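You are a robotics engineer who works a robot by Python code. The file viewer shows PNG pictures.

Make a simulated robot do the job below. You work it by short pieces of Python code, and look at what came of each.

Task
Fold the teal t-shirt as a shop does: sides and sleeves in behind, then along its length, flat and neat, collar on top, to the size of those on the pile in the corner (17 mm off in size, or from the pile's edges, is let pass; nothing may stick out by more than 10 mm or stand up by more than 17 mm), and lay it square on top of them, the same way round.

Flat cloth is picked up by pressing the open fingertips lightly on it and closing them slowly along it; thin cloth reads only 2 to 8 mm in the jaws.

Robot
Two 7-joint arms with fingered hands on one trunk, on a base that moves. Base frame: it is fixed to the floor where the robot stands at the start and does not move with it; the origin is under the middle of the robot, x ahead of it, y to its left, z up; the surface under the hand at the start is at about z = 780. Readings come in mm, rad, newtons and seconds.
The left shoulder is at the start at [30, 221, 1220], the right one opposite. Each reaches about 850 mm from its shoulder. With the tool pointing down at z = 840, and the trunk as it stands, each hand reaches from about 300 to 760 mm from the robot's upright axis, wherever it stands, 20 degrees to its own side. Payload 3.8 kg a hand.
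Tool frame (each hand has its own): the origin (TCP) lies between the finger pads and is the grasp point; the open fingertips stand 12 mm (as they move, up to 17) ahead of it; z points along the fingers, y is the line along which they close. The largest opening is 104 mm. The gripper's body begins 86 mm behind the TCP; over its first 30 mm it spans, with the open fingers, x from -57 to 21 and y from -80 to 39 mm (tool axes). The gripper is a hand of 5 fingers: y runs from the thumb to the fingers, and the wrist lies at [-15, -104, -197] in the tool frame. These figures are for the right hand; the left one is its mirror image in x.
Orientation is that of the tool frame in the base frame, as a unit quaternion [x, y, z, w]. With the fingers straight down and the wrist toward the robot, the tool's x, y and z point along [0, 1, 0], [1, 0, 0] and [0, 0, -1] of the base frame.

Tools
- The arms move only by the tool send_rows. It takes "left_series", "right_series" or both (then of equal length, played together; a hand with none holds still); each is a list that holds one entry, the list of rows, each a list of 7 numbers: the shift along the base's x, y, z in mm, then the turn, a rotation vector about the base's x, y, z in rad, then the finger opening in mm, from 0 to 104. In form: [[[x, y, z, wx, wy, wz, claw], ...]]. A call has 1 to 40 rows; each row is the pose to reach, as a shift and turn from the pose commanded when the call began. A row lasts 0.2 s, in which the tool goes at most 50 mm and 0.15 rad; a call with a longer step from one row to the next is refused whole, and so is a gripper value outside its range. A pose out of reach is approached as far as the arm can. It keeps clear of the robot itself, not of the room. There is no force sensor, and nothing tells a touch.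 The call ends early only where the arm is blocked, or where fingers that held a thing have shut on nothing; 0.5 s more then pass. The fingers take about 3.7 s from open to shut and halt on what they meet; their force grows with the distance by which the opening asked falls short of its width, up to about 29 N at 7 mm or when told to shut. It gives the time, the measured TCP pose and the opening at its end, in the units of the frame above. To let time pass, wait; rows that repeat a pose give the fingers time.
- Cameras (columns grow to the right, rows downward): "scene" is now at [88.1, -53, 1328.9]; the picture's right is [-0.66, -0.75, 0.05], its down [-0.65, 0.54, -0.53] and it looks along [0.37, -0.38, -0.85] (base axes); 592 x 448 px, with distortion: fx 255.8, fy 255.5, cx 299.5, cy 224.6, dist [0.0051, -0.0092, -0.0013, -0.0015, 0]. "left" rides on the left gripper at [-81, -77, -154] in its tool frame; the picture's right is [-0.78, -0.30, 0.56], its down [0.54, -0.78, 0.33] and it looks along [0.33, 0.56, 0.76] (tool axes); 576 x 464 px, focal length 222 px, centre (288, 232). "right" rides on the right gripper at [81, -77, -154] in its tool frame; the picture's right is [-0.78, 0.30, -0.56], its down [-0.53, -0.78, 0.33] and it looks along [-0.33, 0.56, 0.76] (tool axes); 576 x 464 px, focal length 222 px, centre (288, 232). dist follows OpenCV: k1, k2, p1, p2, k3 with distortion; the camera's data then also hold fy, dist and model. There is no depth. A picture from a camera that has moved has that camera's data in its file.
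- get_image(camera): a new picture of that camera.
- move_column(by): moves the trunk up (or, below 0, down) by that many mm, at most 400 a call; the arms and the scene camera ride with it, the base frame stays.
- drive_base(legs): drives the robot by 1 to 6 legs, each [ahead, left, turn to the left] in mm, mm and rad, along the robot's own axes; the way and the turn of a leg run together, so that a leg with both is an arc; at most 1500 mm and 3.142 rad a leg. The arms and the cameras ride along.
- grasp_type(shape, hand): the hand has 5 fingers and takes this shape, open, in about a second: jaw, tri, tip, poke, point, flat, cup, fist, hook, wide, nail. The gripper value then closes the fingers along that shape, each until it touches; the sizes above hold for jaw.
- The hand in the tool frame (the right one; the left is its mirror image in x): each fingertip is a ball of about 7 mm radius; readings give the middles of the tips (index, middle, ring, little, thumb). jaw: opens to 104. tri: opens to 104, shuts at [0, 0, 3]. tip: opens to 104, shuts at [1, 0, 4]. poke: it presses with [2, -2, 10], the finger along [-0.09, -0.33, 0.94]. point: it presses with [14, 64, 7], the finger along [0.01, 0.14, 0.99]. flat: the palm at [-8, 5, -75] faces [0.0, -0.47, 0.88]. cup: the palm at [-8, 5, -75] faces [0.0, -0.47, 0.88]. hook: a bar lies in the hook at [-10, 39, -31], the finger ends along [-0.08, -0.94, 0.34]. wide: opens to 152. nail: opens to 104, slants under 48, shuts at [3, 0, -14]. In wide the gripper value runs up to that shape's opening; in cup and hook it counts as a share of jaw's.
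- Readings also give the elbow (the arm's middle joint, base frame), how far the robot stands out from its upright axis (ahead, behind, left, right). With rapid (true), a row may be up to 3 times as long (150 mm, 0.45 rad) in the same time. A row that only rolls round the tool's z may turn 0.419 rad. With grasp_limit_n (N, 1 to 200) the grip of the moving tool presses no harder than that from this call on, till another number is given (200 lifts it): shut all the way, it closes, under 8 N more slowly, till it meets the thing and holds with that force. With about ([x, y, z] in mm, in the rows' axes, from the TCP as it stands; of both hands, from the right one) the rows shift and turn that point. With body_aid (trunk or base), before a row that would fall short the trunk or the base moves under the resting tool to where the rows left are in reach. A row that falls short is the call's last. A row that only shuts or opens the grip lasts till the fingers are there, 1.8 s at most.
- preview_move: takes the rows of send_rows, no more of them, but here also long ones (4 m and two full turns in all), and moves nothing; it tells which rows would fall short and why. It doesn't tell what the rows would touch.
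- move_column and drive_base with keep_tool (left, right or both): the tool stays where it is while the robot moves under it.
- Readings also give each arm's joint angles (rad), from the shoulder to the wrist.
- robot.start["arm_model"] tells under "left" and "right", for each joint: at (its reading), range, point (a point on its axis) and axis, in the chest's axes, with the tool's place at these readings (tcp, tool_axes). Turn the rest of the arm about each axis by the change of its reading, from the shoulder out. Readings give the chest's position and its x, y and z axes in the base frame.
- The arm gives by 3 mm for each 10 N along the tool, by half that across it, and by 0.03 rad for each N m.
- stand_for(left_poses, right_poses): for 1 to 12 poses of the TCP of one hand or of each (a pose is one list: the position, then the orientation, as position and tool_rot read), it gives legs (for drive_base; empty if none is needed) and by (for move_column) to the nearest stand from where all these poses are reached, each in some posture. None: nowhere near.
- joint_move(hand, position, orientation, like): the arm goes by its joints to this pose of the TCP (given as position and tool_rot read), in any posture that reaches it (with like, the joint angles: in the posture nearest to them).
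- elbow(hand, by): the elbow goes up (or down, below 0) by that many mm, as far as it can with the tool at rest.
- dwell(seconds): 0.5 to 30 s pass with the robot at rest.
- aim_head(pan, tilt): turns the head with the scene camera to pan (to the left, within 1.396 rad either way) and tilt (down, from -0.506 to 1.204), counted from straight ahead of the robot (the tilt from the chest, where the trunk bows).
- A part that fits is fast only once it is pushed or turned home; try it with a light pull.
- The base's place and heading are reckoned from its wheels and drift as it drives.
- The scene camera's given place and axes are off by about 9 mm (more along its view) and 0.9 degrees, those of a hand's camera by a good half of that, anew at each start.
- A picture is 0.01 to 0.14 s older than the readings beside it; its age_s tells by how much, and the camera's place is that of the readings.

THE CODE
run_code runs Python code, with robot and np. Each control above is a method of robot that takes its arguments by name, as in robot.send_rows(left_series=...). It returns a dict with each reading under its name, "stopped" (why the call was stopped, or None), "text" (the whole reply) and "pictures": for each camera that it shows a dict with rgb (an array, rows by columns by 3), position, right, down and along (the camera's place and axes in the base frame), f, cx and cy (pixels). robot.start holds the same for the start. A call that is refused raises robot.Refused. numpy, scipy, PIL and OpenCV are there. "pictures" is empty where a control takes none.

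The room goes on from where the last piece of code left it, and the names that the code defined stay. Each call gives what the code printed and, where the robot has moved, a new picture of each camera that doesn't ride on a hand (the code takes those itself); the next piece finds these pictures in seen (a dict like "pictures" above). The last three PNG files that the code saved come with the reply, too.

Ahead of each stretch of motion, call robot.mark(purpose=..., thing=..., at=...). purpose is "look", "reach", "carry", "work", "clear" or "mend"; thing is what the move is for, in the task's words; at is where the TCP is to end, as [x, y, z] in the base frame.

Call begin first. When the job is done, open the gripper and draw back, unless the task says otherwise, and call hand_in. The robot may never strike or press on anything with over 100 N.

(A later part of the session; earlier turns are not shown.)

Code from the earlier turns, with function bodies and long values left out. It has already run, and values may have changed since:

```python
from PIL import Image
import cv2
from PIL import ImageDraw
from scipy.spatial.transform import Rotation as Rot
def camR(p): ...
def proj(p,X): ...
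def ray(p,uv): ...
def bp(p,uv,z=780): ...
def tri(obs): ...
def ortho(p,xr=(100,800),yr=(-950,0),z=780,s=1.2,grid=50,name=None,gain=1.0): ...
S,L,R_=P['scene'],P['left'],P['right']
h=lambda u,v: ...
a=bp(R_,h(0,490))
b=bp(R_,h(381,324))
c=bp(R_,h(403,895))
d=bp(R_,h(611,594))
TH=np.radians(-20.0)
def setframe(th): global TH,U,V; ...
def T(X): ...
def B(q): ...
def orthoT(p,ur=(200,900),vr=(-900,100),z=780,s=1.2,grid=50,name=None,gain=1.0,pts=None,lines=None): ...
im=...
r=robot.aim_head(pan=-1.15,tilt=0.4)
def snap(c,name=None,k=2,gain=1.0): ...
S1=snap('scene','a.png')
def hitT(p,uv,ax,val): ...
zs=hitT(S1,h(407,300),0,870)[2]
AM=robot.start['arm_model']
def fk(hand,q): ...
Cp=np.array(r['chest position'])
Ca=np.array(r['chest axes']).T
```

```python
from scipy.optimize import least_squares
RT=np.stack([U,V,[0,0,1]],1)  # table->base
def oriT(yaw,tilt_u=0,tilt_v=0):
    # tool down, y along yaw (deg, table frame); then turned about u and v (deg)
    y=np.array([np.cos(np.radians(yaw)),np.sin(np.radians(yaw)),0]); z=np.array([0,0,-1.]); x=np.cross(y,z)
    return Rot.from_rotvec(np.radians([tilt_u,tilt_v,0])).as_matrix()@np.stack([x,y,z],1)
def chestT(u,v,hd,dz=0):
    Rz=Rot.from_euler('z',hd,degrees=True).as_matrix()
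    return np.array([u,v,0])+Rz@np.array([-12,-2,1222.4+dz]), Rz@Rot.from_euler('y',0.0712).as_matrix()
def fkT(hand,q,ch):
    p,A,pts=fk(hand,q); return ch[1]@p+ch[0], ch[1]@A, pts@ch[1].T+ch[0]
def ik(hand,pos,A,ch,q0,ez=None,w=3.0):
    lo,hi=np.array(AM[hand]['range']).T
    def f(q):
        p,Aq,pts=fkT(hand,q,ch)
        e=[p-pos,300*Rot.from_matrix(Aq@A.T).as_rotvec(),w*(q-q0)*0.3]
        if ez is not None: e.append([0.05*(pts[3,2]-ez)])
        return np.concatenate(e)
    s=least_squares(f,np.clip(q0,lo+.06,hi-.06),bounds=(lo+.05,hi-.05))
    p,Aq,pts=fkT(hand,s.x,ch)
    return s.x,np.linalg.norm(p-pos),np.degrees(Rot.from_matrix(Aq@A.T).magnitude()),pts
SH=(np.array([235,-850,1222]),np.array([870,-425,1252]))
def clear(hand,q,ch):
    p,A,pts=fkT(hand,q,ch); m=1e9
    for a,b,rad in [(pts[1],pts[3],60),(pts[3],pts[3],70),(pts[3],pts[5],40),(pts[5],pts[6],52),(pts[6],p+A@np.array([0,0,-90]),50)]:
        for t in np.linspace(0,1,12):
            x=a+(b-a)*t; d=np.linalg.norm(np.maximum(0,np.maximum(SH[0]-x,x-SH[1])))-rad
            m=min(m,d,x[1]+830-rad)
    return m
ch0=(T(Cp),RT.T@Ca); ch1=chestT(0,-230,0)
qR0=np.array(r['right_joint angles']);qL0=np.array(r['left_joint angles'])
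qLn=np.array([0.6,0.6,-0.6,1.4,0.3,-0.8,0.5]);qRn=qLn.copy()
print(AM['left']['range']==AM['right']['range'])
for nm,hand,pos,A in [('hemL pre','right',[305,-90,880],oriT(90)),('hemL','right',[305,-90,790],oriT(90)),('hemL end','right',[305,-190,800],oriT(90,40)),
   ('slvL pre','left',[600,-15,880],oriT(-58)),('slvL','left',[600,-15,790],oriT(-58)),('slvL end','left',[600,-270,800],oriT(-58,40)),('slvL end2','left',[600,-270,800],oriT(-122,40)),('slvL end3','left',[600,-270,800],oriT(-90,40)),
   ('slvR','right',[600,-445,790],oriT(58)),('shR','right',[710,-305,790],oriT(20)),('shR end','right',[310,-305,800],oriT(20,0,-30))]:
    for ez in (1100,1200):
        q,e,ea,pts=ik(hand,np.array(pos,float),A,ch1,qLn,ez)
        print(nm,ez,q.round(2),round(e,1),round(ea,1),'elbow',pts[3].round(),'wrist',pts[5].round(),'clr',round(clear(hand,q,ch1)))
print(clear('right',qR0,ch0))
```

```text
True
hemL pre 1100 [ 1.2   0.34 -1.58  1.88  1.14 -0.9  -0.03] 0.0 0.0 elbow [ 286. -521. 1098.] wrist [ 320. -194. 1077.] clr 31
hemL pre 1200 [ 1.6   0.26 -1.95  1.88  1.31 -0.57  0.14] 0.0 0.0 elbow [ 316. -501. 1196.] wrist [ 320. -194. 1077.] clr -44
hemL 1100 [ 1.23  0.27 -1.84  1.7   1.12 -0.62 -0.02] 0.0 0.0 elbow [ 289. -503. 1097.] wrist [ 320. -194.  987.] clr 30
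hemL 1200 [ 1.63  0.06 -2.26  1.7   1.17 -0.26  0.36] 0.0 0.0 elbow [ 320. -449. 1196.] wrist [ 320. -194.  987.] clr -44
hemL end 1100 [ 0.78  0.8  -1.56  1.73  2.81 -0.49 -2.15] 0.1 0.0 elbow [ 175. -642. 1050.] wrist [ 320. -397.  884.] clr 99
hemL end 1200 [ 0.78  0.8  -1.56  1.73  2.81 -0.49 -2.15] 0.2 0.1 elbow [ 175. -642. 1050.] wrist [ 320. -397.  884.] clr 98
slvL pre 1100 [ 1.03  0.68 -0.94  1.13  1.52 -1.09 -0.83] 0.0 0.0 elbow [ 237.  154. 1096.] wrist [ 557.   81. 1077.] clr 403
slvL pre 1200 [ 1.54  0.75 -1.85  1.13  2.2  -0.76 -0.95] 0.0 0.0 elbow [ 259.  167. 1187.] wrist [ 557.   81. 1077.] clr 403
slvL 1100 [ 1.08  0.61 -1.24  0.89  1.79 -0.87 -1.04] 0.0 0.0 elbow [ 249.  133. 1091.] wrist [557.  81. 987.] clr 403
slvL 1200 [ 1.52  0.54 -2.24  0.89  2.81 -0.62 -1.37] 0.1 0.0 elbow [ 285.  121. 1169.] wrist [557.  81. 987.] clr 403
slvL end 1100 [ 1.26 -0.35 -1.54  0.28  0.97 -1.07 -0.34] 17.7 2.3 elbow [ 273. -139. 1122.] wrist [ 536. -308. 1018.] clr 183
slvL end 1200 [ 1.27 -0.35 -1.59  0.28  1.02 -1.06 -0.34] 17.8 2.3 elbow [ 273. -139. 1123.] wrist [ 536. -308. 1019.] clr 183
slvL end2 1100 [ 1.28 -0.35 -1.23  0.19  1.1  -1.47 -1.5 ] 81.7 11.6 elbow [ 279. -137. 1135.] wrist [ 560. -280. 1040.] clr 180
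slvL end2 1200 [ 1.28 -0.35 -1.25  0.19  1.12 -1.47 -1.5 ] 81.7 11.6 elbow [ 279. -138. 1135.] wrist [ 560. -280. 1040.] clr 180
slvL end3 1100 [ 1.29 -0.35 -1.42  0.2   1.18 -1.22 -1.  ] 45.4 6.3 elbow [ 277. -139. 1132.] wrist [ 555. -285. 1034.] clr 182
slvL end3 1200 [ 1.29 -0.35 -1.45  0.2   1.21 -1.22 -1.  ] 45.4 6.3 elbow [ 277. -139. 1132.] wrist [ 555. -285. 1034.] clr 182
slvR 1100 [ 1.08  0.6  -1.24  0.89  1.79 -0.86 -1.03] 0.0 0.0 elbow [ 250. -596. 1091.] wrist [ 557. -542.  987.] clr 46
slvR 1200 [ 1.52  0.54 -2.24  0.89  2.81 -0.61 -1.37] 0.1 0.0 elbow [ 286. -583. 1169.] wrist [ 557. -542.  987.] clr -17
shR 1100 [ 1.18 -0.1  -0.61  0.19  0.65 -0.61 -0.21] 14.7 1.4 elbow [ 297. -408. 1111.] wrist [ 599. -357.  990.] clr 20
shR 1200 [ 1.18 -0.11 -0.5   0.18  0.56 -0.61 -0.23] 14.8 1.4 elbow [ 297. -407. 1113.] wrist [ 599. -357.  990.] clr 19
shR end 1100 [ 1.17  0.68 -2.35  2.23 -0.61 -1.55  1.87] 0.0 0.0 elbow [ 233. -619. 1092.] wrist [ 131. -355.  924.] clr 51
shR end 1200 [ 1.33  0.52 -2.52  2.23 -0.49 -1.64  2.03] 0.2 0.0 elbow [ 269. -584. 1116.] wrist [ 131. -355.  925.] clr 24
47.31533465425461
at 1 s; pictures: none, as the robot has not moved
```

```python
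def poses(far):
    near='left' if far=='right' else 'right'
    yf=90 if far=='right' else -90
    return [('Lslv',far,[608,-10,790],oriT(yf)),('LslvMid',far,[608,-140,920],oriT(yf)),('LslvEnd',far,[608,-270,800],oriT(yf,35)),
            ('Lhem',near,[305,-95,790],oriT(-yf)),('LhemEnd',near,[305,-185,800],oriT(-yf,35)),
            ('Rslv',far,[608,-450,790],oriT(yf)),('RslvEnd',far,[608,-190,800],oriT(yf,-35)),
            ('Rhem',near,[305,-365,790],oriT(-yf)),('RhemEnd',near,[305,-275,800],oriT(-yf,-35))]
lo,hi=np.array(AM['left']['range']).T
for far,st in [('right',(0,-130,20,-100)),('right',(10,-160,25,-120)),('left',(10,-300,-25,-120))]:
    ch=chestT(*st); print(far,st)
    for nm,hand,pos,A in poses(far):
        q,e,ea,pts=ik(hand,np.array(pos,float),A,ch,np.array([1.0,0.5,-1.3,1.4,1.2,-0.8,-0.3]),1020)
        print('  ',nm,q.round(2),round(e,1),round(ea,1),'elbow',pts[3].round(),'wrist',pts[5].round(),'clr',round(clear(hand,q,ch)))
def quatB(A): return Rot.from_matrix(RT@A).as_quat().tolist()
def poseB(pos,A): return B(np.array(pos,float)).tolist()+quatB(A)
ps=poses('right')
print(robot.stand_for(left_poses=[poseB(p,A) for n,hd,p,A in ps if hd=='left'],right_poses=[poseB(p,A) for n,hd,p,A in ps if hd=='right'])['text'])
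```

```text
right (0, -130, 20, -100)
   Lslv [ 1.23  0.43 -1.19  0.95  1.65 -1.07 -0.91] 0.0 0.0 elbow [ 378. -332. 1019.] wrist [ 623. -114.  987.] clr 110
   LslvMid [ 1.11  0.71 -0.7   1.31  1.52 -1.48 -0.83] 0.0 0.0 elbow [ 363. -422. 1022.] wrist [ 623. -244. 1117.] clr 96
   LslvEnd [ 0.92  1.02 -1.09  0.93  2.7  -1.29 -1.84] 0.0 0.0 elbow [ 315. -502. 1014.] wrist [ 623. -469.  902.] clr 94
   Lhem [ 1.26  0.53 -1.58  1.94  1.54 -0.95 -0.62] 0.0 0.0 elbow [ 142.  285. 1019.] wrist [320.   9. 987.] clr 425
   LhemEnd [ 1.28 -0.17 -1.59  1.55  1.22 -1.57 -0.2 ] 0.0 0.0 elbow [ 227.  103. 1020.] wrist [ 320. -213. 1021.] clr 240
   Rslv [ 0.77  1.09 -0.56  0.92  1.81 -1.52 -1.61] 0.0 0.0 elbow [ 297. -527. 1022.] wrist [ 623. -554.  987.] clr 93
   RslvEnd [ 1.2   0.58 -1.09  1.13  1.17 -1.58 -0.77] 0.0 0.0 elbow [ 375. -379. 1021.] wrist [ 623. -162. 1021.] clr 102
   Rhem [ 1.27 -0.34 -1.69  1.34  1.39 -0.88 -0.27] 0.0 0.0 elbow [ 225.   53. 1019.] wrist [ 320. -261.  987.] clr 235
   RhemEnd [ 1.28  0.21 -1.85  1.68  2.61 -0.32 -1.55] 0.0 0.0 elbow [ 193.  208. 1008.] wrist [320. -76. 902.] clr 352
right (10, -160, 25, -120)
   Lslv [ 1.3   0.56 -1.31  1.11  1.71 -0.99 -0.76] 0.0 0.0 elbow [ 411. -364. 1018.] wrist [ 623. -114.  987.] clr 103
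   LslvMid [ 1.15  0.86 -0.79  1.44  1.61 -1.41 -0.7 ] 0.0 0.0 elbow [ 391. -457. 1021.] wrist [ 623. -244. 1117.] clr 95
   LslvEnd [ 0.78  1.22 -1.01  1.2   2.78 -1.13 -1.81] 0.0 0.0 elbow [ 326. -552. 1016.] wrist [ 623. -469.  902.] clr 95
   Lhem [ 1.34  0.53 -1.6   1.96  1.66 -0.98 -0.71] 0.0 0.0 elbow [ 120.  269. 1019.] wrist [320.   9. 987.] clr 425
   LhemEnd [ 1.36 -0.14 -1.6   1.64  1.3  -1.57 -0.22] 0.0 0.0 elbow [ 220.  101. 1020.] wrist [ 320. -213. 1021.] clr 240
   Rslv [ 0.38  1.28 -0.31  1.2   1.96 -1.41 -1.49] 0.0 0.0 elbow [ 296. -579. 1022.] wrist [ 623. -554.  987.] clr 96
   RslvEnd [ 1.26  0.71 -1.19  1.27  1.28 -1.57 -0.63] 0.0 0.0 elbow [ 406. -410. 1021.] wrist [ 623. -162. 1021.] clr 98
   Rhem [ 1.35 -0.31 -1.71  1.46  1.46 -0.87 -0.27] 0.0 0.0 elbow [ 225.   53. 1019.] wrist [ 320. -261.  987.] clr 235
   RhemEnd [ 1.35  0.22 -1.88  1.75  2.69 -0.37 -1.59] 0.0 0.0 elbow [ 178.  201. 1009.] wrist [320. -76. 902.] clr 352
left (10, -300, -25, -120)
   Lslv [ 0.4   1.28 -0.32  1.18  1.96 -1.42 -1.5 ] 0.0 0.0 elbow [ 296.  114. 1022.] wrist [623.  94. 987.] clr 292
   LslvMid [ 0.77  1.16 -0.35  1.46  1.77 -1.57 -1.  ] 0.0 0.0 elbow [ 331.   84. 1022.] wrist [ 623.  -36. 1117.] clr 292
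   LslvEnd [ 1.26  0.72 -1.19  1.27  1.28 -1.57 -0.64] 0.0 0.0 elbow [ 404.  -52. 1021.] wrist [ 623. -298. 1021.] clr 186
   Lhem [ 1.35 -0.32 -1.71  1.44  1.47 -0.87 -0.28] 0.0 0.0 elbow [ 223. -513. 1019.] wrist [ 320. -199.  987.] clr 134
   LhemEnd [ 1.35  0.21 -1.88  1.73  2.69 -0.37 -1.59] 0.0 0.0 elbow [ 178. -661. 1009.] wrist [ 320. -384.  902.] clr 99
   Rslv [ 1.3   0.57 -1.31  1.11  1.71 -1.   -0.77] 0.0 0.0 elbow [ 409.  -97. 1018.] wrist [ 623. -346.  987.] clr 196
   RslvEnd [ 0.78  1.22 -1.01  1.19  2.78 -1.14 -1.81] 0.0 0.0 elbow [ 324.   88. 1016.] wrist [623.   9. 902.] clr 292
   Rhem [ 1.34  0.52 -1.6   1.95  1.66 -0.97 -0.7 ] 0.0 0.0 elbow [ 122. -730. 1019.] wrist [ 320. -469.  987.] clr 30
   RhemEnd [ 1.36 -0.16 -1.6   1.63  1.3  -1.57 -0.22] 0.0 0.0 elbow [ 219. -561. 1020.] wrist [ 320. -247. 1021.] clr 133
legs: [[0.0, -150.0, 0.0]]
by: -100.0
at 1 s; pictures: scene
```

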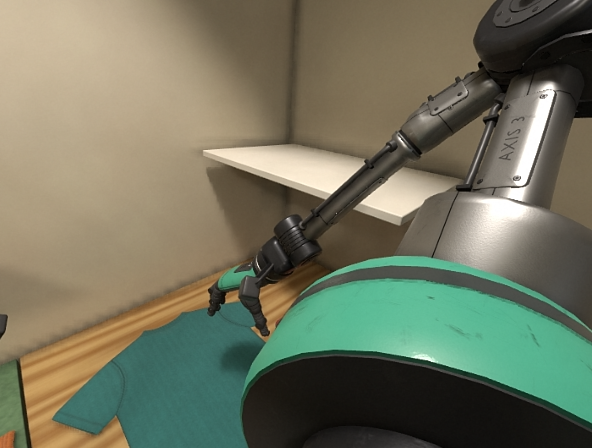

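```python
chl=(ch0[0]+[0,0,-100],ch0[1])
qg,e,ea,pts=ik('right',np.array([600,110,900.]),oriT(90),chl,np.array([1.2,0.5,-1.2,1.0,1.6,-1.1,-0.9]),1030)
print(qg.round(2),e,ea,pts[3].round())
for t in np.linspace(0,1,11):
    q=qR0+(qg-qR0)*t; p,A,pts=fkT('right',q,chl)
    print(round(t,1),p.round(),'z',A[:,2].round(2),'elb',pts[3].round(),'clr',round(clear('right',q,chl)))
print([round(clear('right',qR0,(ch0[0]+[0,0,-d],ch0[1]))) for d in range(0,101,20)])
```

```text
[ 1.24  0.49 -0.92  1.17  1.48 -1.32 -0.72] 0.0018749551118179921 0.0002842527790511887 [ 383. -219. 1031.]
0.0 [ 421. -272.  898.] z [ 0.01 -0.01 -1.  ] elb [ 121. -387. 1344.] clr 32
0.1 [ 476. -284.  899.] z [ 0.11 -0.03 -0.99] elb [ 132. -428. 1299.] clr -2
0.2 [ 524. -290.  894.] z [ 0.17 -0.06 -0.98] elb [ 150. -457. 1249.] clr -14
0.3 [ 565. -285.  884.] z [ 0.19 -0.07 -0.98] elb [ 175. -472. 1197.] clr -5
0.4 [ 600. -266.  871.] z [ 0.18 -0.08 -0.98] elb [ 206. -472. 1147.] clr 10
0.5 [ 627. -231.  858.] z [ 0.15 -0.07 -0.99] elb [ 241. -457. 1102.] clr 50
0.6 [ 645. -181.  850.] z [ 0.11 -0.06 -0.99] elb [ 278. -428. 1066.] clr 86
0.7 [ 654. -117.  848.] z [ 0.07 -0.04 -1.  ] elb [ 313. -388. 1040.] clr 116
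0.8 [650. -44. 856.] z [ 0.03 -0.03 -1.  ] elb [ 344. -338. 1026.] clr 145
0.9 [632.  33. 874.] z [ 0.01 -0.02 -1.  ] elb [ 369. -280. 1023.] clr 176
1.0 [600. 110. 900.] z [ 0.  0. -1.] elb [ 383. -219. 1031.] clr 199
[47, 42, 36, 34, 32, 32]
at 1 s; pictures: none, as the robot has not moved
```

```python
def pathclr(hand,qa,qb,ch):
    cs=[];zs=[]
    for t in np.linspace(0,1,21):
        q=qa+(qb-qa)*t; cs.append(clear(hand,q,ch)); zs.append(fkT(hand,q,ch)[0][2])
    return round(min(cs)),round(min(zs))
for ch,nm,z in ((ch0,'high',1000),(chl,'low',900)):
  for tgt,yaw in (([600,110,z],90),([540,20,z],60),([500,-50,z],45),([480,0,z],30)):
    for q0 in ([1.2,0.5,-1.2,1.0,1.6,-1.1,-0.9],[1.9,0.6,-2.2,1.2,2.0,-0.6,-0.3],[1.5,1.5,-1.9,1.6,1.5,-0.6,0.3],[2.2,1.2,-2.4,1.6,1.5,-0.2,0.5]):
        q,e,ea,pts=ik('right',np.array(tgt,float),oriT(yaw),ch,np.array(q0))
        print(nm,tgt,yaw,q.round(2),round(e,1),pts[3].round(),pathclr('right',qR0,q,ch))
```

```text
high [600, 110, 1000] 90 [ 1.35  0.54 -1.14  1.17  1.64 -1.22 -0.72] 0.0 [ 389. -231. 1157.] (-56, 934)
high [600, 110, 1000] 90 [ 1.79  0.56 -1.9   1.17  2.27 -0.91 -0.86] 0.0 [ 394. -233. 1249.] (-54, 887)
high [600, 110, 1000] 90 [ 1.57  0.59 -1.52  1.17  1.94 -1.06 -0.76] 0.0 [ 394. -239. 1203.] (-57, 910)
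high [600, 110, 1000] 90 [ 1.74  0.58 -1.81  1.17  2.19 -0.95 -0.83] 0.0 [ 395. -236. 1238.] (-55, 892)
high [540, 20, 1000] 60 [ 1.16  1.01 -1.06  1.88  1.3  -1.09  0.1 ] 0.0 [ 338. -361. 1150.] (-57, 964)
high [540, 20, 1000] 60 [ 2.21  0.93 -2.33  1.88  1.72 -0.57  0.14] 0.0 [ 343. -345. 1306.] (-66, 950)
high [540, 20, 1000] 60 [ 1.74  1.06 -1.75  1.88  1.49 -0.82  0.16] 0.0 [ 345. -366. 1231.] (-59, 955)
high [540, 20, 1000] 60 [ 2.2   0.93 -2.32  1.88  1.72 -0.58  0.15] 0.0 [ 343. -346. 1304.] (-66, 950)
high [500, -50, 1000] 45 [ 1.11  1.32 -1.07  2.19  1.18 -1.04  0.46] 0.0 [ 285. -426. 1182.] (-62, 975)
high [500, -50, 1000] 45 [ 2.11  1.31 -2.15  2.19  1.27 -0.83  0.56] 0.0 [ 289. -424. 1251.] (-70, 967)
high [500, -50, 1000] 45 [ 1.73  1.35 -1.74  2.19  1.24 -0.91  0.52] 0.0 [ 288. -427. 1223.] (-70, 970)
high [500, -50, 1000] 45 [ 2.4   1.23 -2.47  2.19  1.31 -0.73  0.6 ] 0.0 [ 290. -417. 1281.] (-70, 966)
high [480, 0, 1000] 30 [ 0.95  1.05 -0.91  2.25  0.85 -1.38  0.88] 0.0 [ 318. -377. 1128.] (-61, 959)
high [480, 0, 1000] 30 [ 2.04  1.1  -2.07  2.25  1.02 -1.02  1.16] 0.0 [ 329. -380. 1267.] (-67, 962)
high [480, 0, 1000] 30 [ 1.72  1.15 -1.72  2.25  0.98 -1.13  1.08] 0.0 [ 329. -386. 1226.] (-60, 961)
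high [480, 0, 1000] 30 [ 2.3   1.   -2.35  2.25  1.06 -0.89  1.25] 0.0 [ 327. -366. 1310.] (-70, 965)
low [600, 110, 900] 90 [ 1.35  0.54 -1.14  1.17  1.64 -1.22 -0.72] 0.0 [ 389. -231. 1057.] (-11, 834)
low [600, 110, 900] 90 [ 1.79  0.56 -1.9   1.17  2.27 -0.91 -0.86] 0.0 [ 394. -233. 1149.] (-4, 787)
low [600, 110, 900] 90 [ 1.57  0.59 -1.52  1.17  1.94 -1.06 -0.76] 0.0 [ 394. -239. 1103.] (-9, 810)
low [600, 110, 900] 90 [ 1.74  0.58 -1.81  1.17  2.19 -0.95 -0.83] 0.0 [ 395. -236. 1138.] (-5, 792)
low [540, 20, 900] 60 [ 1.16  1.01 -1.06  1.88  1.3  -1.09  0.1 ] 0.0 [ 338. -361. 1050.] (-4, 864)
low [540, 20, 900] 60 [ 2.21  0.93 -2.33  1.88  1.72 -0.57  0.14] 0.0 [ 343. -345. 1206.] (4, 850)
low [540, 20, 900] 60 [ 1.74  1.06 -1.75  1.88  1.49 -0.82  0.16] 0.0 [ 345. -366. 1131.] (5, 855)
low [540, 20, 900] 60 [ 2.2   0.93 -2.32  1.88  1.72 -0.58  0.15] 0.0 [ 343. -346. 1204.] (4, 850)
low [500, -50, 900] 45 [ 1.11  1.32 -1.07  2.19  1.18 -1.04  0.46] 0.0 [ 285. -426. 1082.] (2, 875)
low [500, -50, 900] 45 [ 2.11  1.31 -2.15  2.19  1.27 -0.83  0.56] 0.0 [ 289. -424. 1151.] (1, 867)
low [500, -50, 900] 45 [ 1.73  1.35 -1.74  2.19  1.24 -0.91  0.52] 0.0 [ 288. -427. 1123.] (12, 870)
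low [500, -50, 900] 45 [ 2.4   1.23 -2.47  2.19  1.31 -0.73  0.6 ] 0.0 [ 290. -417. 1181.] (-29, 866)
low [480, 0, 900] 30 [ 0.95  1.05 -0.91  2.25  0.85 -1.38  0.88] 0.0 [ 318. -377. 1028.] (-7, 859)
low [480, 0, 900] 30 [ 2.04  1.1  -2.07  2.25  1.02 -1.02  1.16] 0.0 [ 329. -380. 1167.] (1, 862)
low [480, 0, 900] 30 [ 1.72  1.15 -1.72  2.25  0.98 -1.13  1.08] 0.0 [ 329. -386. 1126.] (12, 861)
low [480, 0, 900] 30 [ 2.3   1.   -2.35  2.25  1.06 -0.89  1.25] 0.0 [ 327. -366. 1210.] (-13, 865)
at 1 s; pictures: none, as the robot has not moved
```

```python
def segclr(a,b,rad):
    return min(np.linalg.norm(np.maximum(0,np.maximum(SH[0]-x,x-SH[1])))-rad for x in [a+(b-a)*t for t in np.linspace(0,1,25)])
p,A,pts=fkT('right',qR0,chl); sh=pts[1]; L1=np.linalg.norm(pts[3]-sh); L2=np.linalg.norm(pts[5]-pts[3])
for t in np.linspace(0,1,6):
    pos=np.array([421,-272,898])*(1-t)+t*np.array([600,110,900]); w=pos+oriT(20+70*t)@np.array([-15,-104,-197])
    d=np.linalg.norm(w-sh); n=(w-sh)/d; a=(L1**2-L2**2+d*d)/(2*d); rr=np.sqrt(L1**2-a*a)
    e1=np.array([0,0,1.])-n*n[2]; e1/=np.linalg.norm(e1); e2=np.cross(n,e1)
    out=[]
    for ph in range(0,151,15):
        el=sh+a*n+rr*(np.cos(np.radians(ph))*e1+np.sin(np.radians(ph))*e2)
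        out.append(round(min(segclr(el,w,40),segclr(el,el,70),segclr(sh,el,60))))
    print(round(t,1),w.round(),out)
robot.mark(purpose='reach',thing='teal t-shirt',at=[302.3,-399.5,897.6])
r=robot.move_column(by=-100)
print(r['text'])
R2=snap('right','a.png',gain=1.4); L2_=snap('left')
```

```text
0.0 [ 328. -322. 1095.] [90, 66, 37, 19, 29, 57, 88, 115, 124, 124, 124]
0.2 [ 379. -266. 1095.] [134, 101, 54, 6, -10, 28, 78, 123, 153, 163, 163]
0.4 [ 434. -207. 1096.] [169, 121, 55, -12, -70, -26, 42, 109, 155, 190, 212]
0.6 [ 493. -142. 1096.] [184, 142, 79, 19, -24, -15, 43, 106, 156, 189, 211]
0.8 [ 554.  -71. 1097.] [197, 172, 121, 77, 45, 41, 72, 120, 172, 197, 213]
1.0 [ 615.    6. 1097.] [210, 198, 186, 158, 140, 136, 148, 173, 197, 209, 217]
time: 3.2
left_position: [487.6, -55.6, 891.8]
left_tool_rot: [0.707, 0.708, -0.003, -0.004]
left_opening: 103.6
left_shape: jaw
left_fingertips: [[-6.3, 57.4, 3.6], [10.4, 59.4, 3.8], [28.0, 60.2, 0.0], [43.2, 56.5, -18.2], [-0.6, -59.4, 2.2]]
left_joint angles: [0.932, 0.049, -0.892, 1.866, 0.127, -1.901, 0.929]
left_elbow: [275.1, 212.0, 911.9]
right_position: [306.7, -399.6, 872.9]
right_tool_rot: [0.706, 0.707, -0.029, -0.023]
right_opening: 103.6
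right_shape: jaw
right_fingertips: [[6.5, 56.7, 2.7], [-10.5, 58.6, 4.2], [-27.8, 59.1, 0.2], [-42.9, 57.3, -19.1], [0.0, -59.3, 1.6]]
right_joint angles: [0.428, 2.564, -0.953, 2.513, 1.007, -0.052, 1.068]
right_elbow: [21.0, -401.0, 1342.1]
trunk travel left (down, up): [-194.0, 263.0]
robot x, y, heading: [2.8, 1.7, 0.002]
stands out: [560.0, 320.0, 290.0, 460.0]
chest position: [21.5, 0.2, 1119.9]
chest axes: [[0.9838, 0.0, -0.179], [-0.0001, 1.0, -0.0003], [0.179, 0.0003, 0.9838]]
head pan, tilt: [-1.148, 0.398]
at 3 s; pictures: scene, a.png
```

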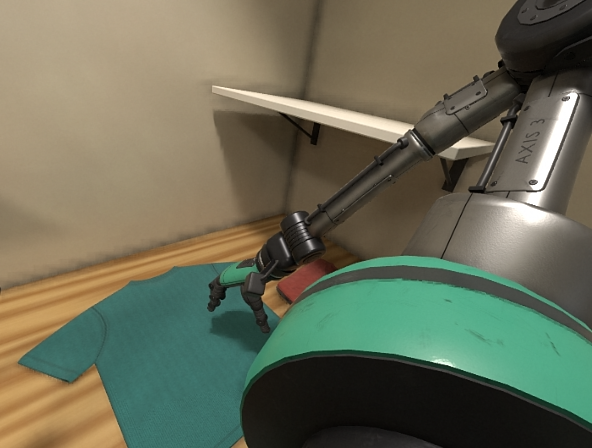

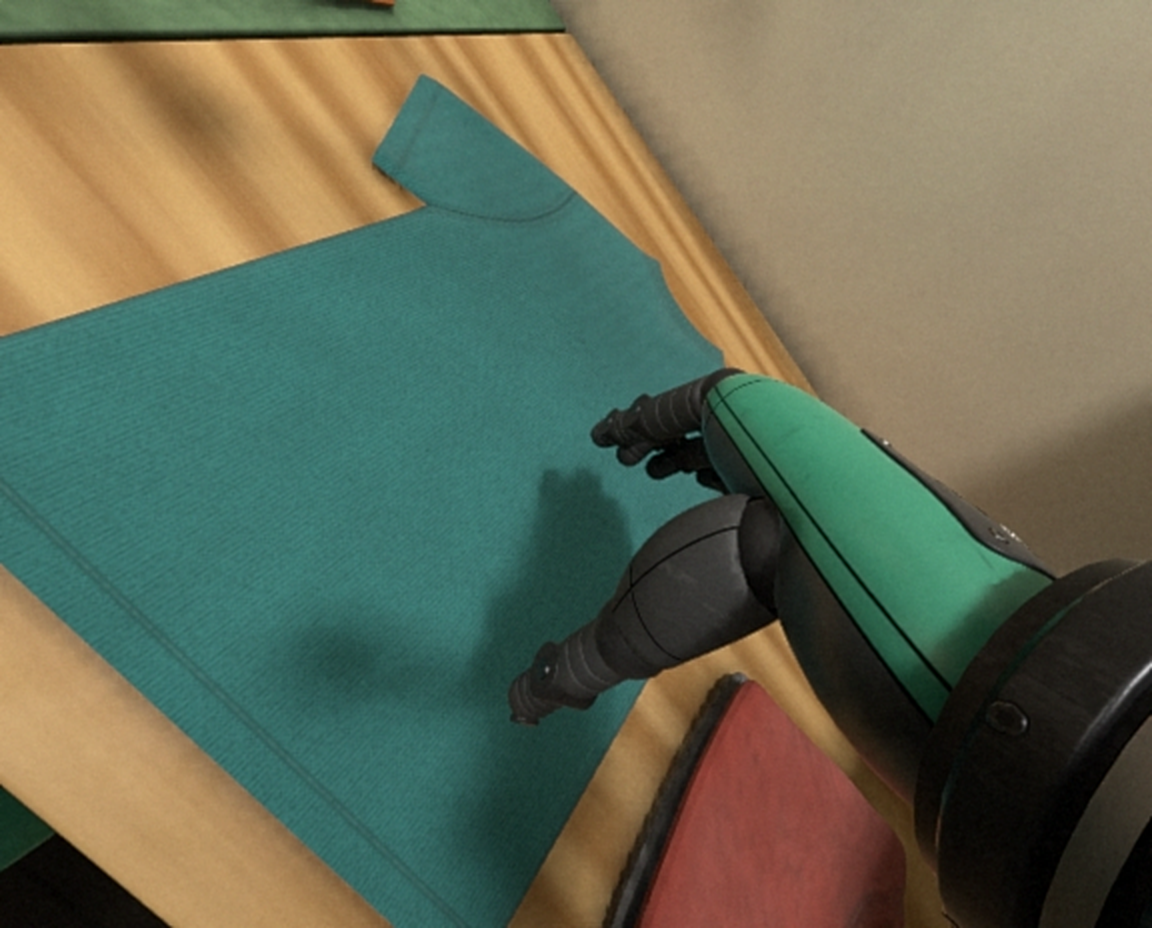

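```python
S2=snap('scene','a.png')
print(S2['position'],S1['position'])
print('near corner top',T(tri([(S1,h(803,436)),(S2,(457.5,148.5))])[0]),tri([(S1,h(803,436)),(S2,(457.5,148.5))])[1])
print('far corner top',T(tri([(S1,h(407,300)),(S2,(212,86))])[0]),tri([(S1,h(407,300)),(S2,(212,86))])[1])
print('bracket low',hitT(S2,(446,188),1,-825),hitT(S2,(314,143),1,-825))
orthoT(R2,name='b.png',gain=1.4,ur=(230,800),vr=(-700,100),s=1.5)
orthoT(S2,name='c.png',gain=1.2,ur=(230,800),vr=(-700,100),s=1.5)
```

```text
[ 122.9  -94.9 1270.4] [  75.1  -95.5 1382.9]
near corner top [ 233.703186   -432.25905364 1242.46979812] [0.45603303667106804, 0.45603303667103684]
far corner top [ 853.75904177 -435.28194839 1250.39093642] [0.2074373538171242, 0.20743735381702683]
bracket low [ 307.05212256 -825.         1110.47181046] [ 797.86934765 -825.         1115.07693114]
at 3 s; pictures: a.png, b.png, c.png
```

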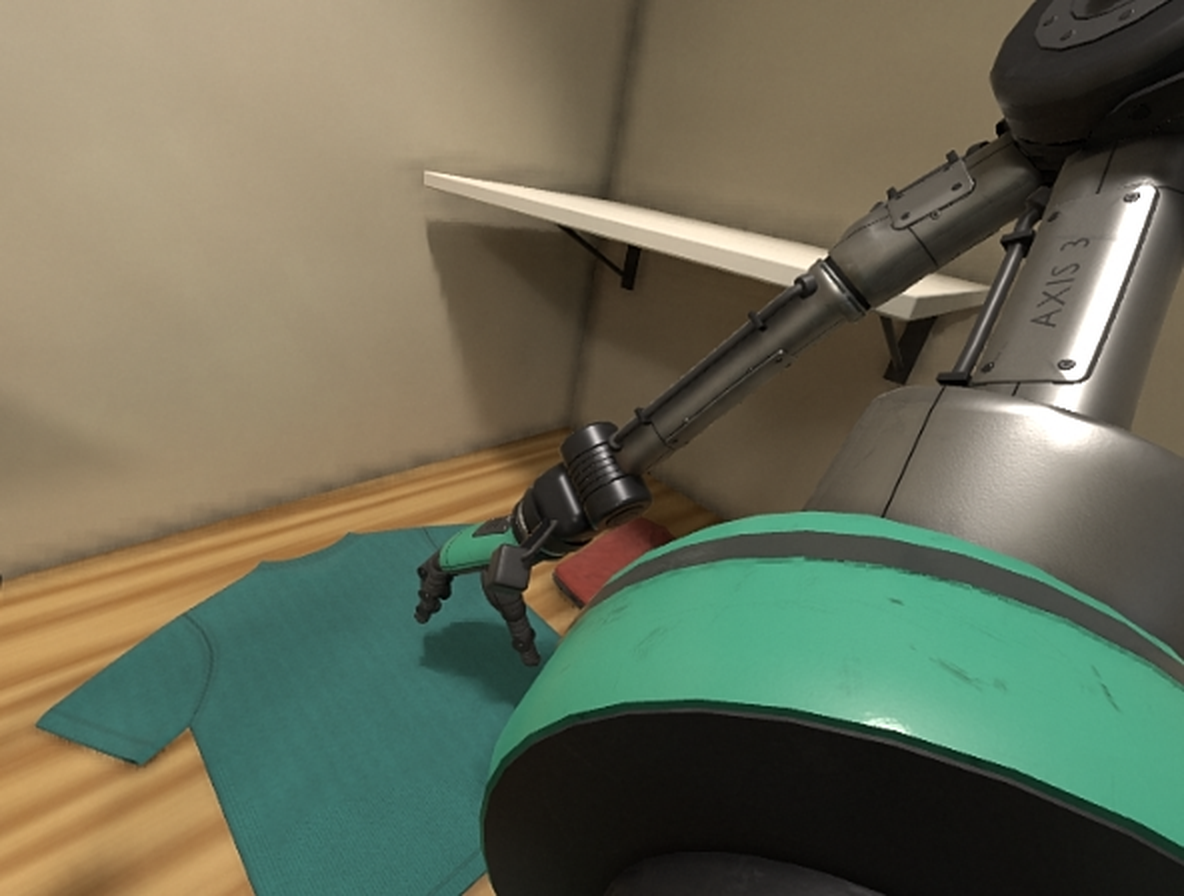

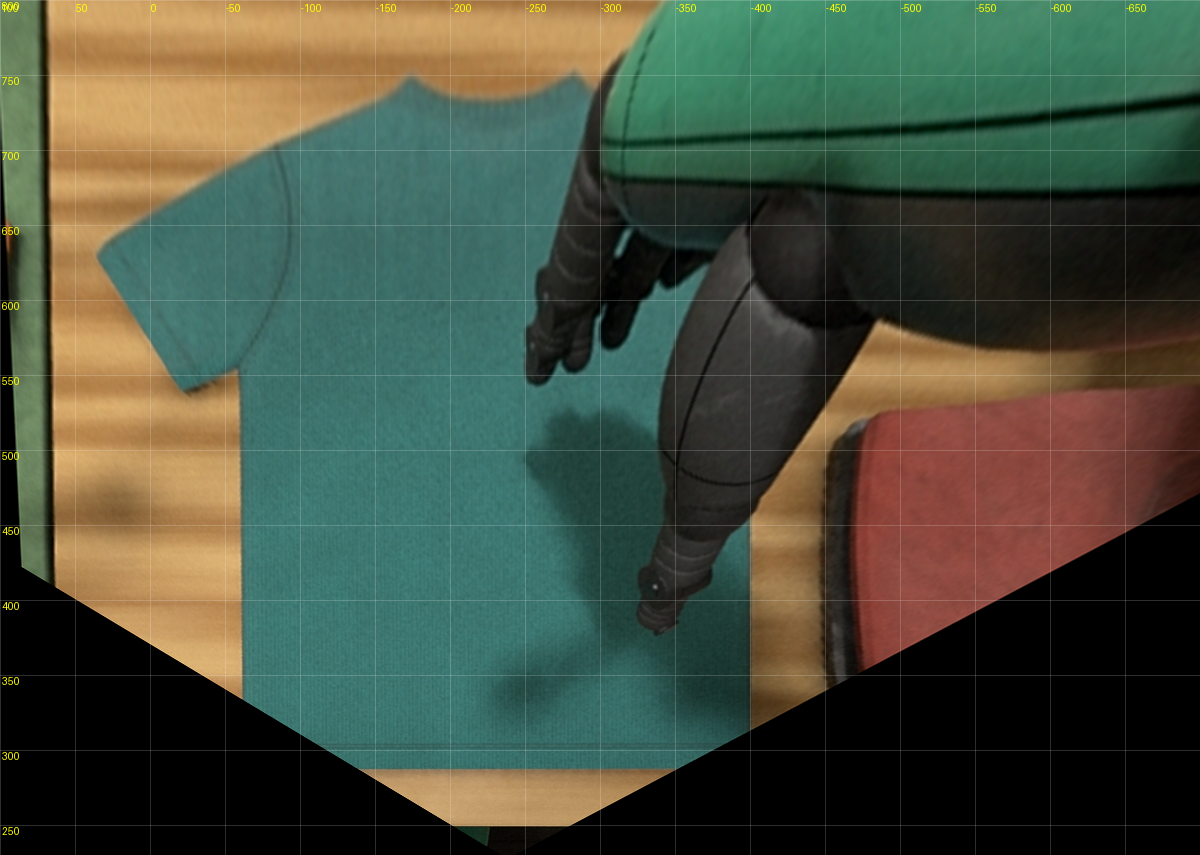

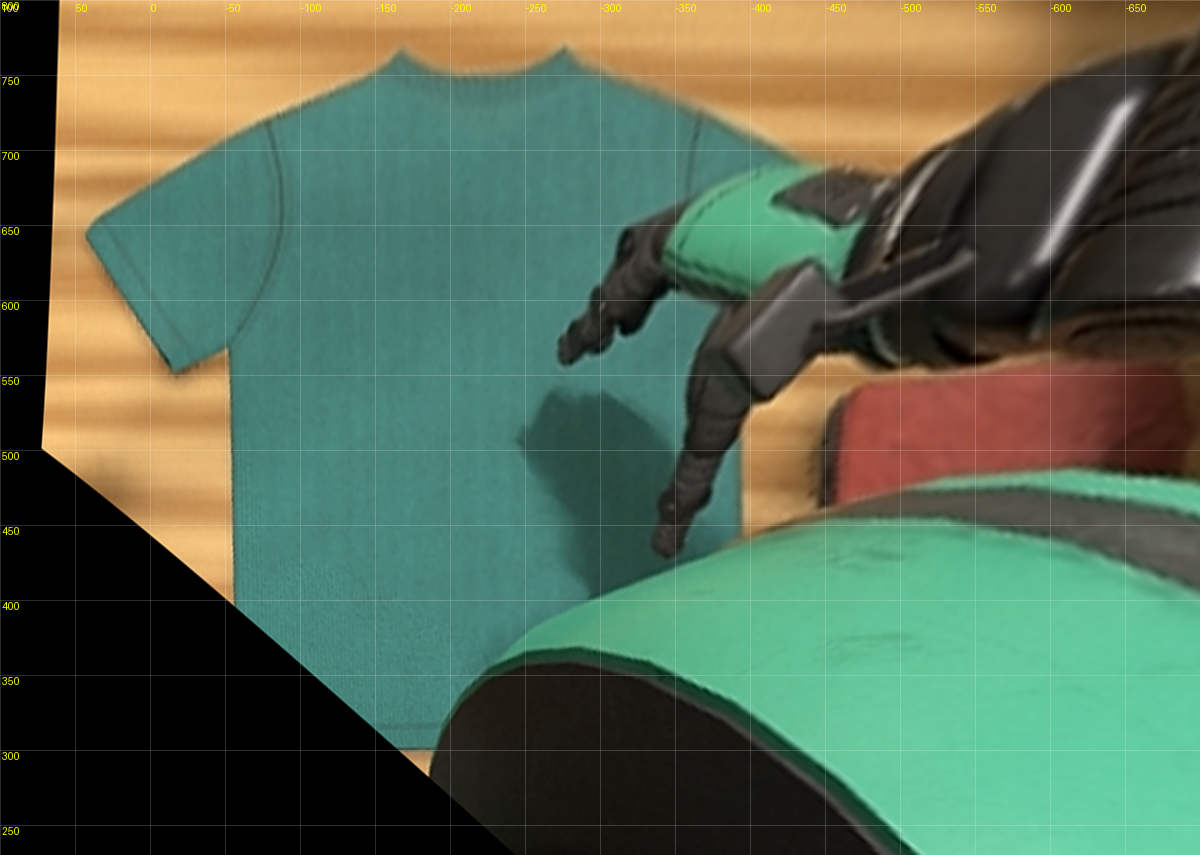

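```python
SH=(np.array([225,-850,1220]),np.array([870,-432,1250]))
def state(r):
    global ST; ST=r
    return r
def chnow(r=None):
    r=r or ST
    return (T(np.array(r['chest position'])),RT.T@np.array(r['chest axes']).T)
def cur(hand,r=None):
    r=r or ST
    return T(np.array(r[hand+'_position'])), RT.T@Rot.from_quat(r[hand+'_tool_rot']).as_matrix()
state(r); chl=chnow(); qR1=np.array(r['right_joint angles']); qL1=np.array(r['left_joint angles'])
p,A,pts=fkT('right',qR1,chl); sh=pts[1]; print(sh,pts[3],pts[5])
for pos,yaw in [([425,-270,873],20),([430,-200,885],30),([435,-130,895],40),([450,-60,900],50),([490,10,900],62),([545,70,900],76),([600,120,900],90)]:
    w=np.array(pos)+oriT(yaw)@np.array([-15,-104,-197])
    d=np.linalg.norm(w-sh); n=(w-sh)/d; a=(L1**2-L2**2+d*d)/(2*d); rr=np.sqrt(L1**2-a*a)
    e1=np.array([0,0,1.])-n*n[2]; e1/=np.linalg.norm(e1); e2=np.cross(n,e1)
    out=[]
    for ph in range(0,151,15):
        el=sh+a*n+rr*(np.cos(np.radians(ph))*e1+np.sin(np.radians(ph))*e2)
        out.append(round(min(segclr(el,w,40),segclr(el,el,70),segclr(sh,el,60))))
    print(pos,round(d),out)
res=[]
for tgt,yaw in (([600,120,900],90),([560,90,900],75),([520,60,900],60),([500,90,900],40)):
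    for q0 in ([1.2,0.5,-1.2,1.0,1.6,-1.1,-0.9],[1.9,0.6,-2.2,1.2,2.0,-0.6,-0.3],[2.4,0.4,-2.5,1.6,1.5,-0.2,0.5]):
        q,e,ea,pts=ik('right',np.array(tgt,float),oriT(yaw),chl,np.array(q0))
        print(tgt,yaw,q.round(2),round(e,1),pts[3].round(),pathclr('right',qR1,q,chl))
```

```text
[ 132.58693348 -186.71265914 1113.13717539] [ 156.13011031 -369.19762083 1341.75095204] [ 345.14901647 -313.97003104 1077.79789941]
[425, -270, 873] 244 [100, 74, 40, 21, 35, 70, 106, 138, 147, 147, 147]
[430, -200, 885] 231 [144, 111, 64, 23, 13, 46, 93, 137, 169, 177, 177]
[435, -130, 895] 234 [184, 136, 71, 2, -36, -12, 54, 122, 169, 202, 218]
[450, -60, 900] 265 [196, 152, 87, 14, -50, -30, 42, 114, 163, 199, 219]
[490, 10, 900] 337 [204, 172, 113, 48, 1, -6, 49, 116, 174, 204, 220]
[545, 70, 900] 430 [212, 193, 146, 96, 62, 54, 83, 133, 190, 211, 222]
[600, 120, 900] 524 [219, 209, 193, 160, 137, 132, 146, 175, 209, 218, 223]
[600, 120, 900] 90 [ 1.42  0.61 -1.1   1.34  1.6  -1.23 -0.61] 0.0 [ 413. -239. 1043.] (-35, 821)
[600, 120, 900] 90 [ 1.94  0.63 -1.91  1.34  2.21 -0.87 -0.76] 0.0 [ 418. -243. 1151.] (-15, 787)
[600, 120, 900] 90 [ 1.95  0.63 -1.93  1.34  2.22 -0.86 -0.76] 0.0 [ 418. -242. 1153.] (-15, 786)
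[560, 90, 900] 75 [ 1.32  0.81 -1.07  1.72  1.4  -1.15 -0.16] 0.0 [ 392. -298. 1034.] (-33, 834)
[560, 90, 900] 75 [ 2.16  0.79 -2.14  1.72  1.97 -0.64 -0.24] 0.0 [ 396. -293. 1187.] (-6, 821)
[560, 90, 900] 75 [ 2.2   0.77 -2.19  1.72  2.02 -0.61 -0.26] 0.0 [ 395. -290. 1195.] (-6, 821)
[520, 60, 900] 60 [ 1.18  0.95 -0.97  2.03  1.17 -1.19  0.27] 0.0 [ 368. -339. 1026.] (-38, 839)
[520, 60, 900] 60 [ 2.24  0.95 -2.18  2.03  1.48 -0.66  0.43] 0.0 [ 374. -336. 1188.] (1, 843)
[520, 60, 900] 60 [ 2.51  0.77 -2.52  2.03  1.64 -0.44  0.43] 0.0 [ 364. -306. 1249.] (1, 847)
[500, 90, 900] 40 [ 1.07  0.75 -0.89  2.11  0.79 -1.47  0.72] 0.0 [ 374. -293.  984.] (-43, 824)
[500, 90, 900] 40 [ 2.1   0.85 -1.99  2.11  1.1  -0.95  1.11] 0.0 [ 393. -307. 1175.] (-3, 838)
[500, 90, 900] 40 [ 2.53  0.59 -2.47  2.11  1.2  -0.61  1.32] 0.0 [ 367. -259. 1274.] (1, 850)
at 3 s; pictures: none, as the robot has not moved
```

```python
ch=(chl[0]+[0,-140,0],chl[1])
for nm,hand,pos,A in poses('right'):
    q,e,ea,pts=ik(hand,np.array(pos,float),A,ch,np.array([1.0,0.5,-1.3,1.4,1.2,-0.8,-0.3]),1020)
    print('  ',nm,q.round(2),round(e,1),round(ea,1),'elbow',pts[3].round(),'clr',round(clear(hand,q,ch)))
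def show(r):
    state(r)
    print('t',r['time'],'stopped',r['stopped'],'base',r['robot x, y, heading'],'chest',r['chest position'])
    for hd in ('left','right'):
        p,A=cur(hd,r)
        print(' ',hd,p.round(1),'y',A[:,1].round(2),'z',A[:,2].round(2),'open',r[hd+'_opening'],'elbow',T(np.array(r[hd+'_elbow'])).round(),'q',np.round(r[hd+'_joint angles'],2))
    return r
robot.mark(purpose='reach',thing='teal t-shirt',at=B(np.array([608,-10,830.])).tolist())
r=show(robot.elbow(hand='right',by=-330))
print(r['text'][:300])
```

```text
Lslv [ 1.35  0.55 -1.29  1.18  1.67 -1.   -0.77] 0.0 0.0 elbow [ 408. -362. 1019.] clr 104
   LslvMid [ 1.21  0.82 -0.76  1.49  1.6  -1.43 -0.74] 0.0 0.0 elbow [ 383. -448. 1021.] clr 92
   LslvEnd [ 0.9   1.14 -1.    1.15  2.72 -1.2  -1.82] 0.0 0.0 elbow [ 320. -530. 1016.] clr 88
   Lhem [ 1.39  0.57 -1.61  2.07  1.49 -0.93 -0.52] 0.0 0.0 elbow [ 164.  298. 1019.] clr 429
   LhemEnd [ 1.42 -0.15 -1.62  1.66  1.25 -1.57 -0.1 ] 0.0 0.0 elbow [ 259.  111. 1020.] clr 244
   Rslv [ 0.64  1.2  -0.42  1.13  1.89 -1.46 -1.55] 0.0 0.0 elbow [ 296. -553. 1022.] clr 86
   RslvEnd [ 1.31  0.69 -1.16  1.33  1.24 -1.58 -0.66] 0.0 0.0 elbow [ 400. -405. 1021.] clr 98
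   Rhem [ 1.41 -0.32 -1.72  1.46  1.33 -0.86 -0.14] 0.0 0.0 elbow [ 258.   61. 1019.] clr 237
   RhemEnd [ 1.4   0.24 -1.88  1.8   2.54 -0.23 -1.47] 0.0 0.0 elbow [ 221.  220. 1006.] clr 354
t 6.2 stopped None base [2.8, 1.6, 0.002] chest [22.5, -0.3, 1119.5]
  left [477.4 114.2 890.2] y [ 0.94  0.34 -0.01] z [-0.01 -0.   -1.  ] open 103.6 elbow [186. 293. 911.] q [ 0.93  0.05 -0.89  1.87  0.13 -1.9   0.93]
  right [ 426.2 -270.9  871.4] y [ 0.94  0.34 -0.08] z [-0.07 -0.03 -1.  ] open 103.6 elbow [  55. -455. 1020.] q [ 2.2   2.36 -1.99  2.51  1.2  -1.21  0.19]
time: 6.2
left_position: [487.7, -56.0, 890.2]
left_tool_rot: [0.707, 0.708, -0.003, -0.006]
left_opening: 103.6
left_shape: jaw
left_fingertips: [[-6.3, 57.4, 3.6], [10.4, 59.4, 3.8], [28.0, 60.2, 0.0], [43.2, 56.5, -18.2], [-0.6, -59.4, 2.2]]
left_joint angles: [0.932, 0.049, -0.892, 1.866, 0.126,
at 6 s; pictures: scene
```

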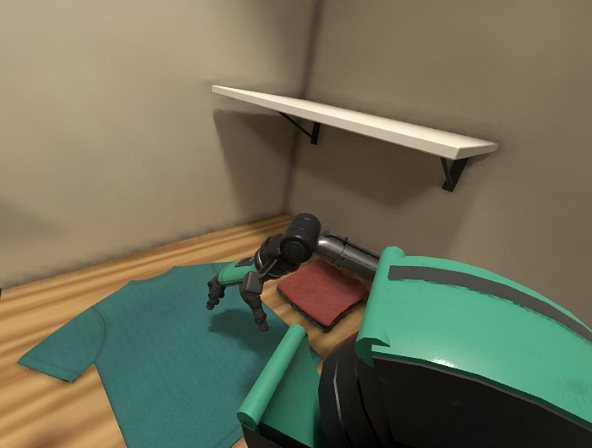

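```python
S3=snap('scene')
Image.fromarray(np.clip(S3['rgb']*1.3,0,255).astype(np.uint8)).crop((265,245,385,345)).resize((1080,900),Image.BICUBIC).save('a.png')
d=B(np.array([0,-140,0.]))
r=show(robot.drive_base(legs=[[float(d[0]),float(d[1]),0.0]]))
R4=snap('right'); L4=snap('left'); S4a=snap('scene')
r=show(robot.aim_head(pan=-0.72,tilt=0.78))
S4=snap('scene','b.png')
orthoT(S4,name='c.png',gain=1.2,ur=(230,800),vr=(-760,100),s=1.4)
```

```text
t 8.2 stopped None base [-48.3, -132.5, 0.002] chest [-26.3, -132.5, 1119.4]
  left [476.9 -26.6 890.3] y [ 0.94  0.34 -0.01] z [-0.01 -0.   -1.  ] open 103.6 elbow [185. 153. 911.] q [ 0.93  0.05 -0.89  1.87  0.13 -1.9   0.93]
  right [ 424.8 -411.5  871.3] y [ 0.94  0.34 -0.08] z [-0.07 -0.03 -1.  ] open 103.6 elbow [  54. -595. 1021.] q [ 2.19  2.36 -1.98  2.51  1.2  -1.21  0.2 ]
t 9.5 stopped None base [-48.2, -132.2, 0.002] chest [-26.0, -131.2, 1119.3]
  left [477.  -25.6 890. ] y [ 0.94  0.34 -0.01] z [-0.01 -0.   -1.  ] open 103.6 elbow [185. 153. 911.] q [ 0.93  0.05 -0.89  1.87  0.13 -1.9   0.93]
  right [ 424.7 -410.3  871.7] y [ 0.94  0.34 -0.08] z [-0.07 -0.03 -1.  ] open 103.6 elbow [  53. -594. 1021.] q [ 2.19  2.36 -1.98  2.51  1.2  -1.21  0.2 ]
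at 9 s; pictures: scene, a.png, b.png, c.png
```

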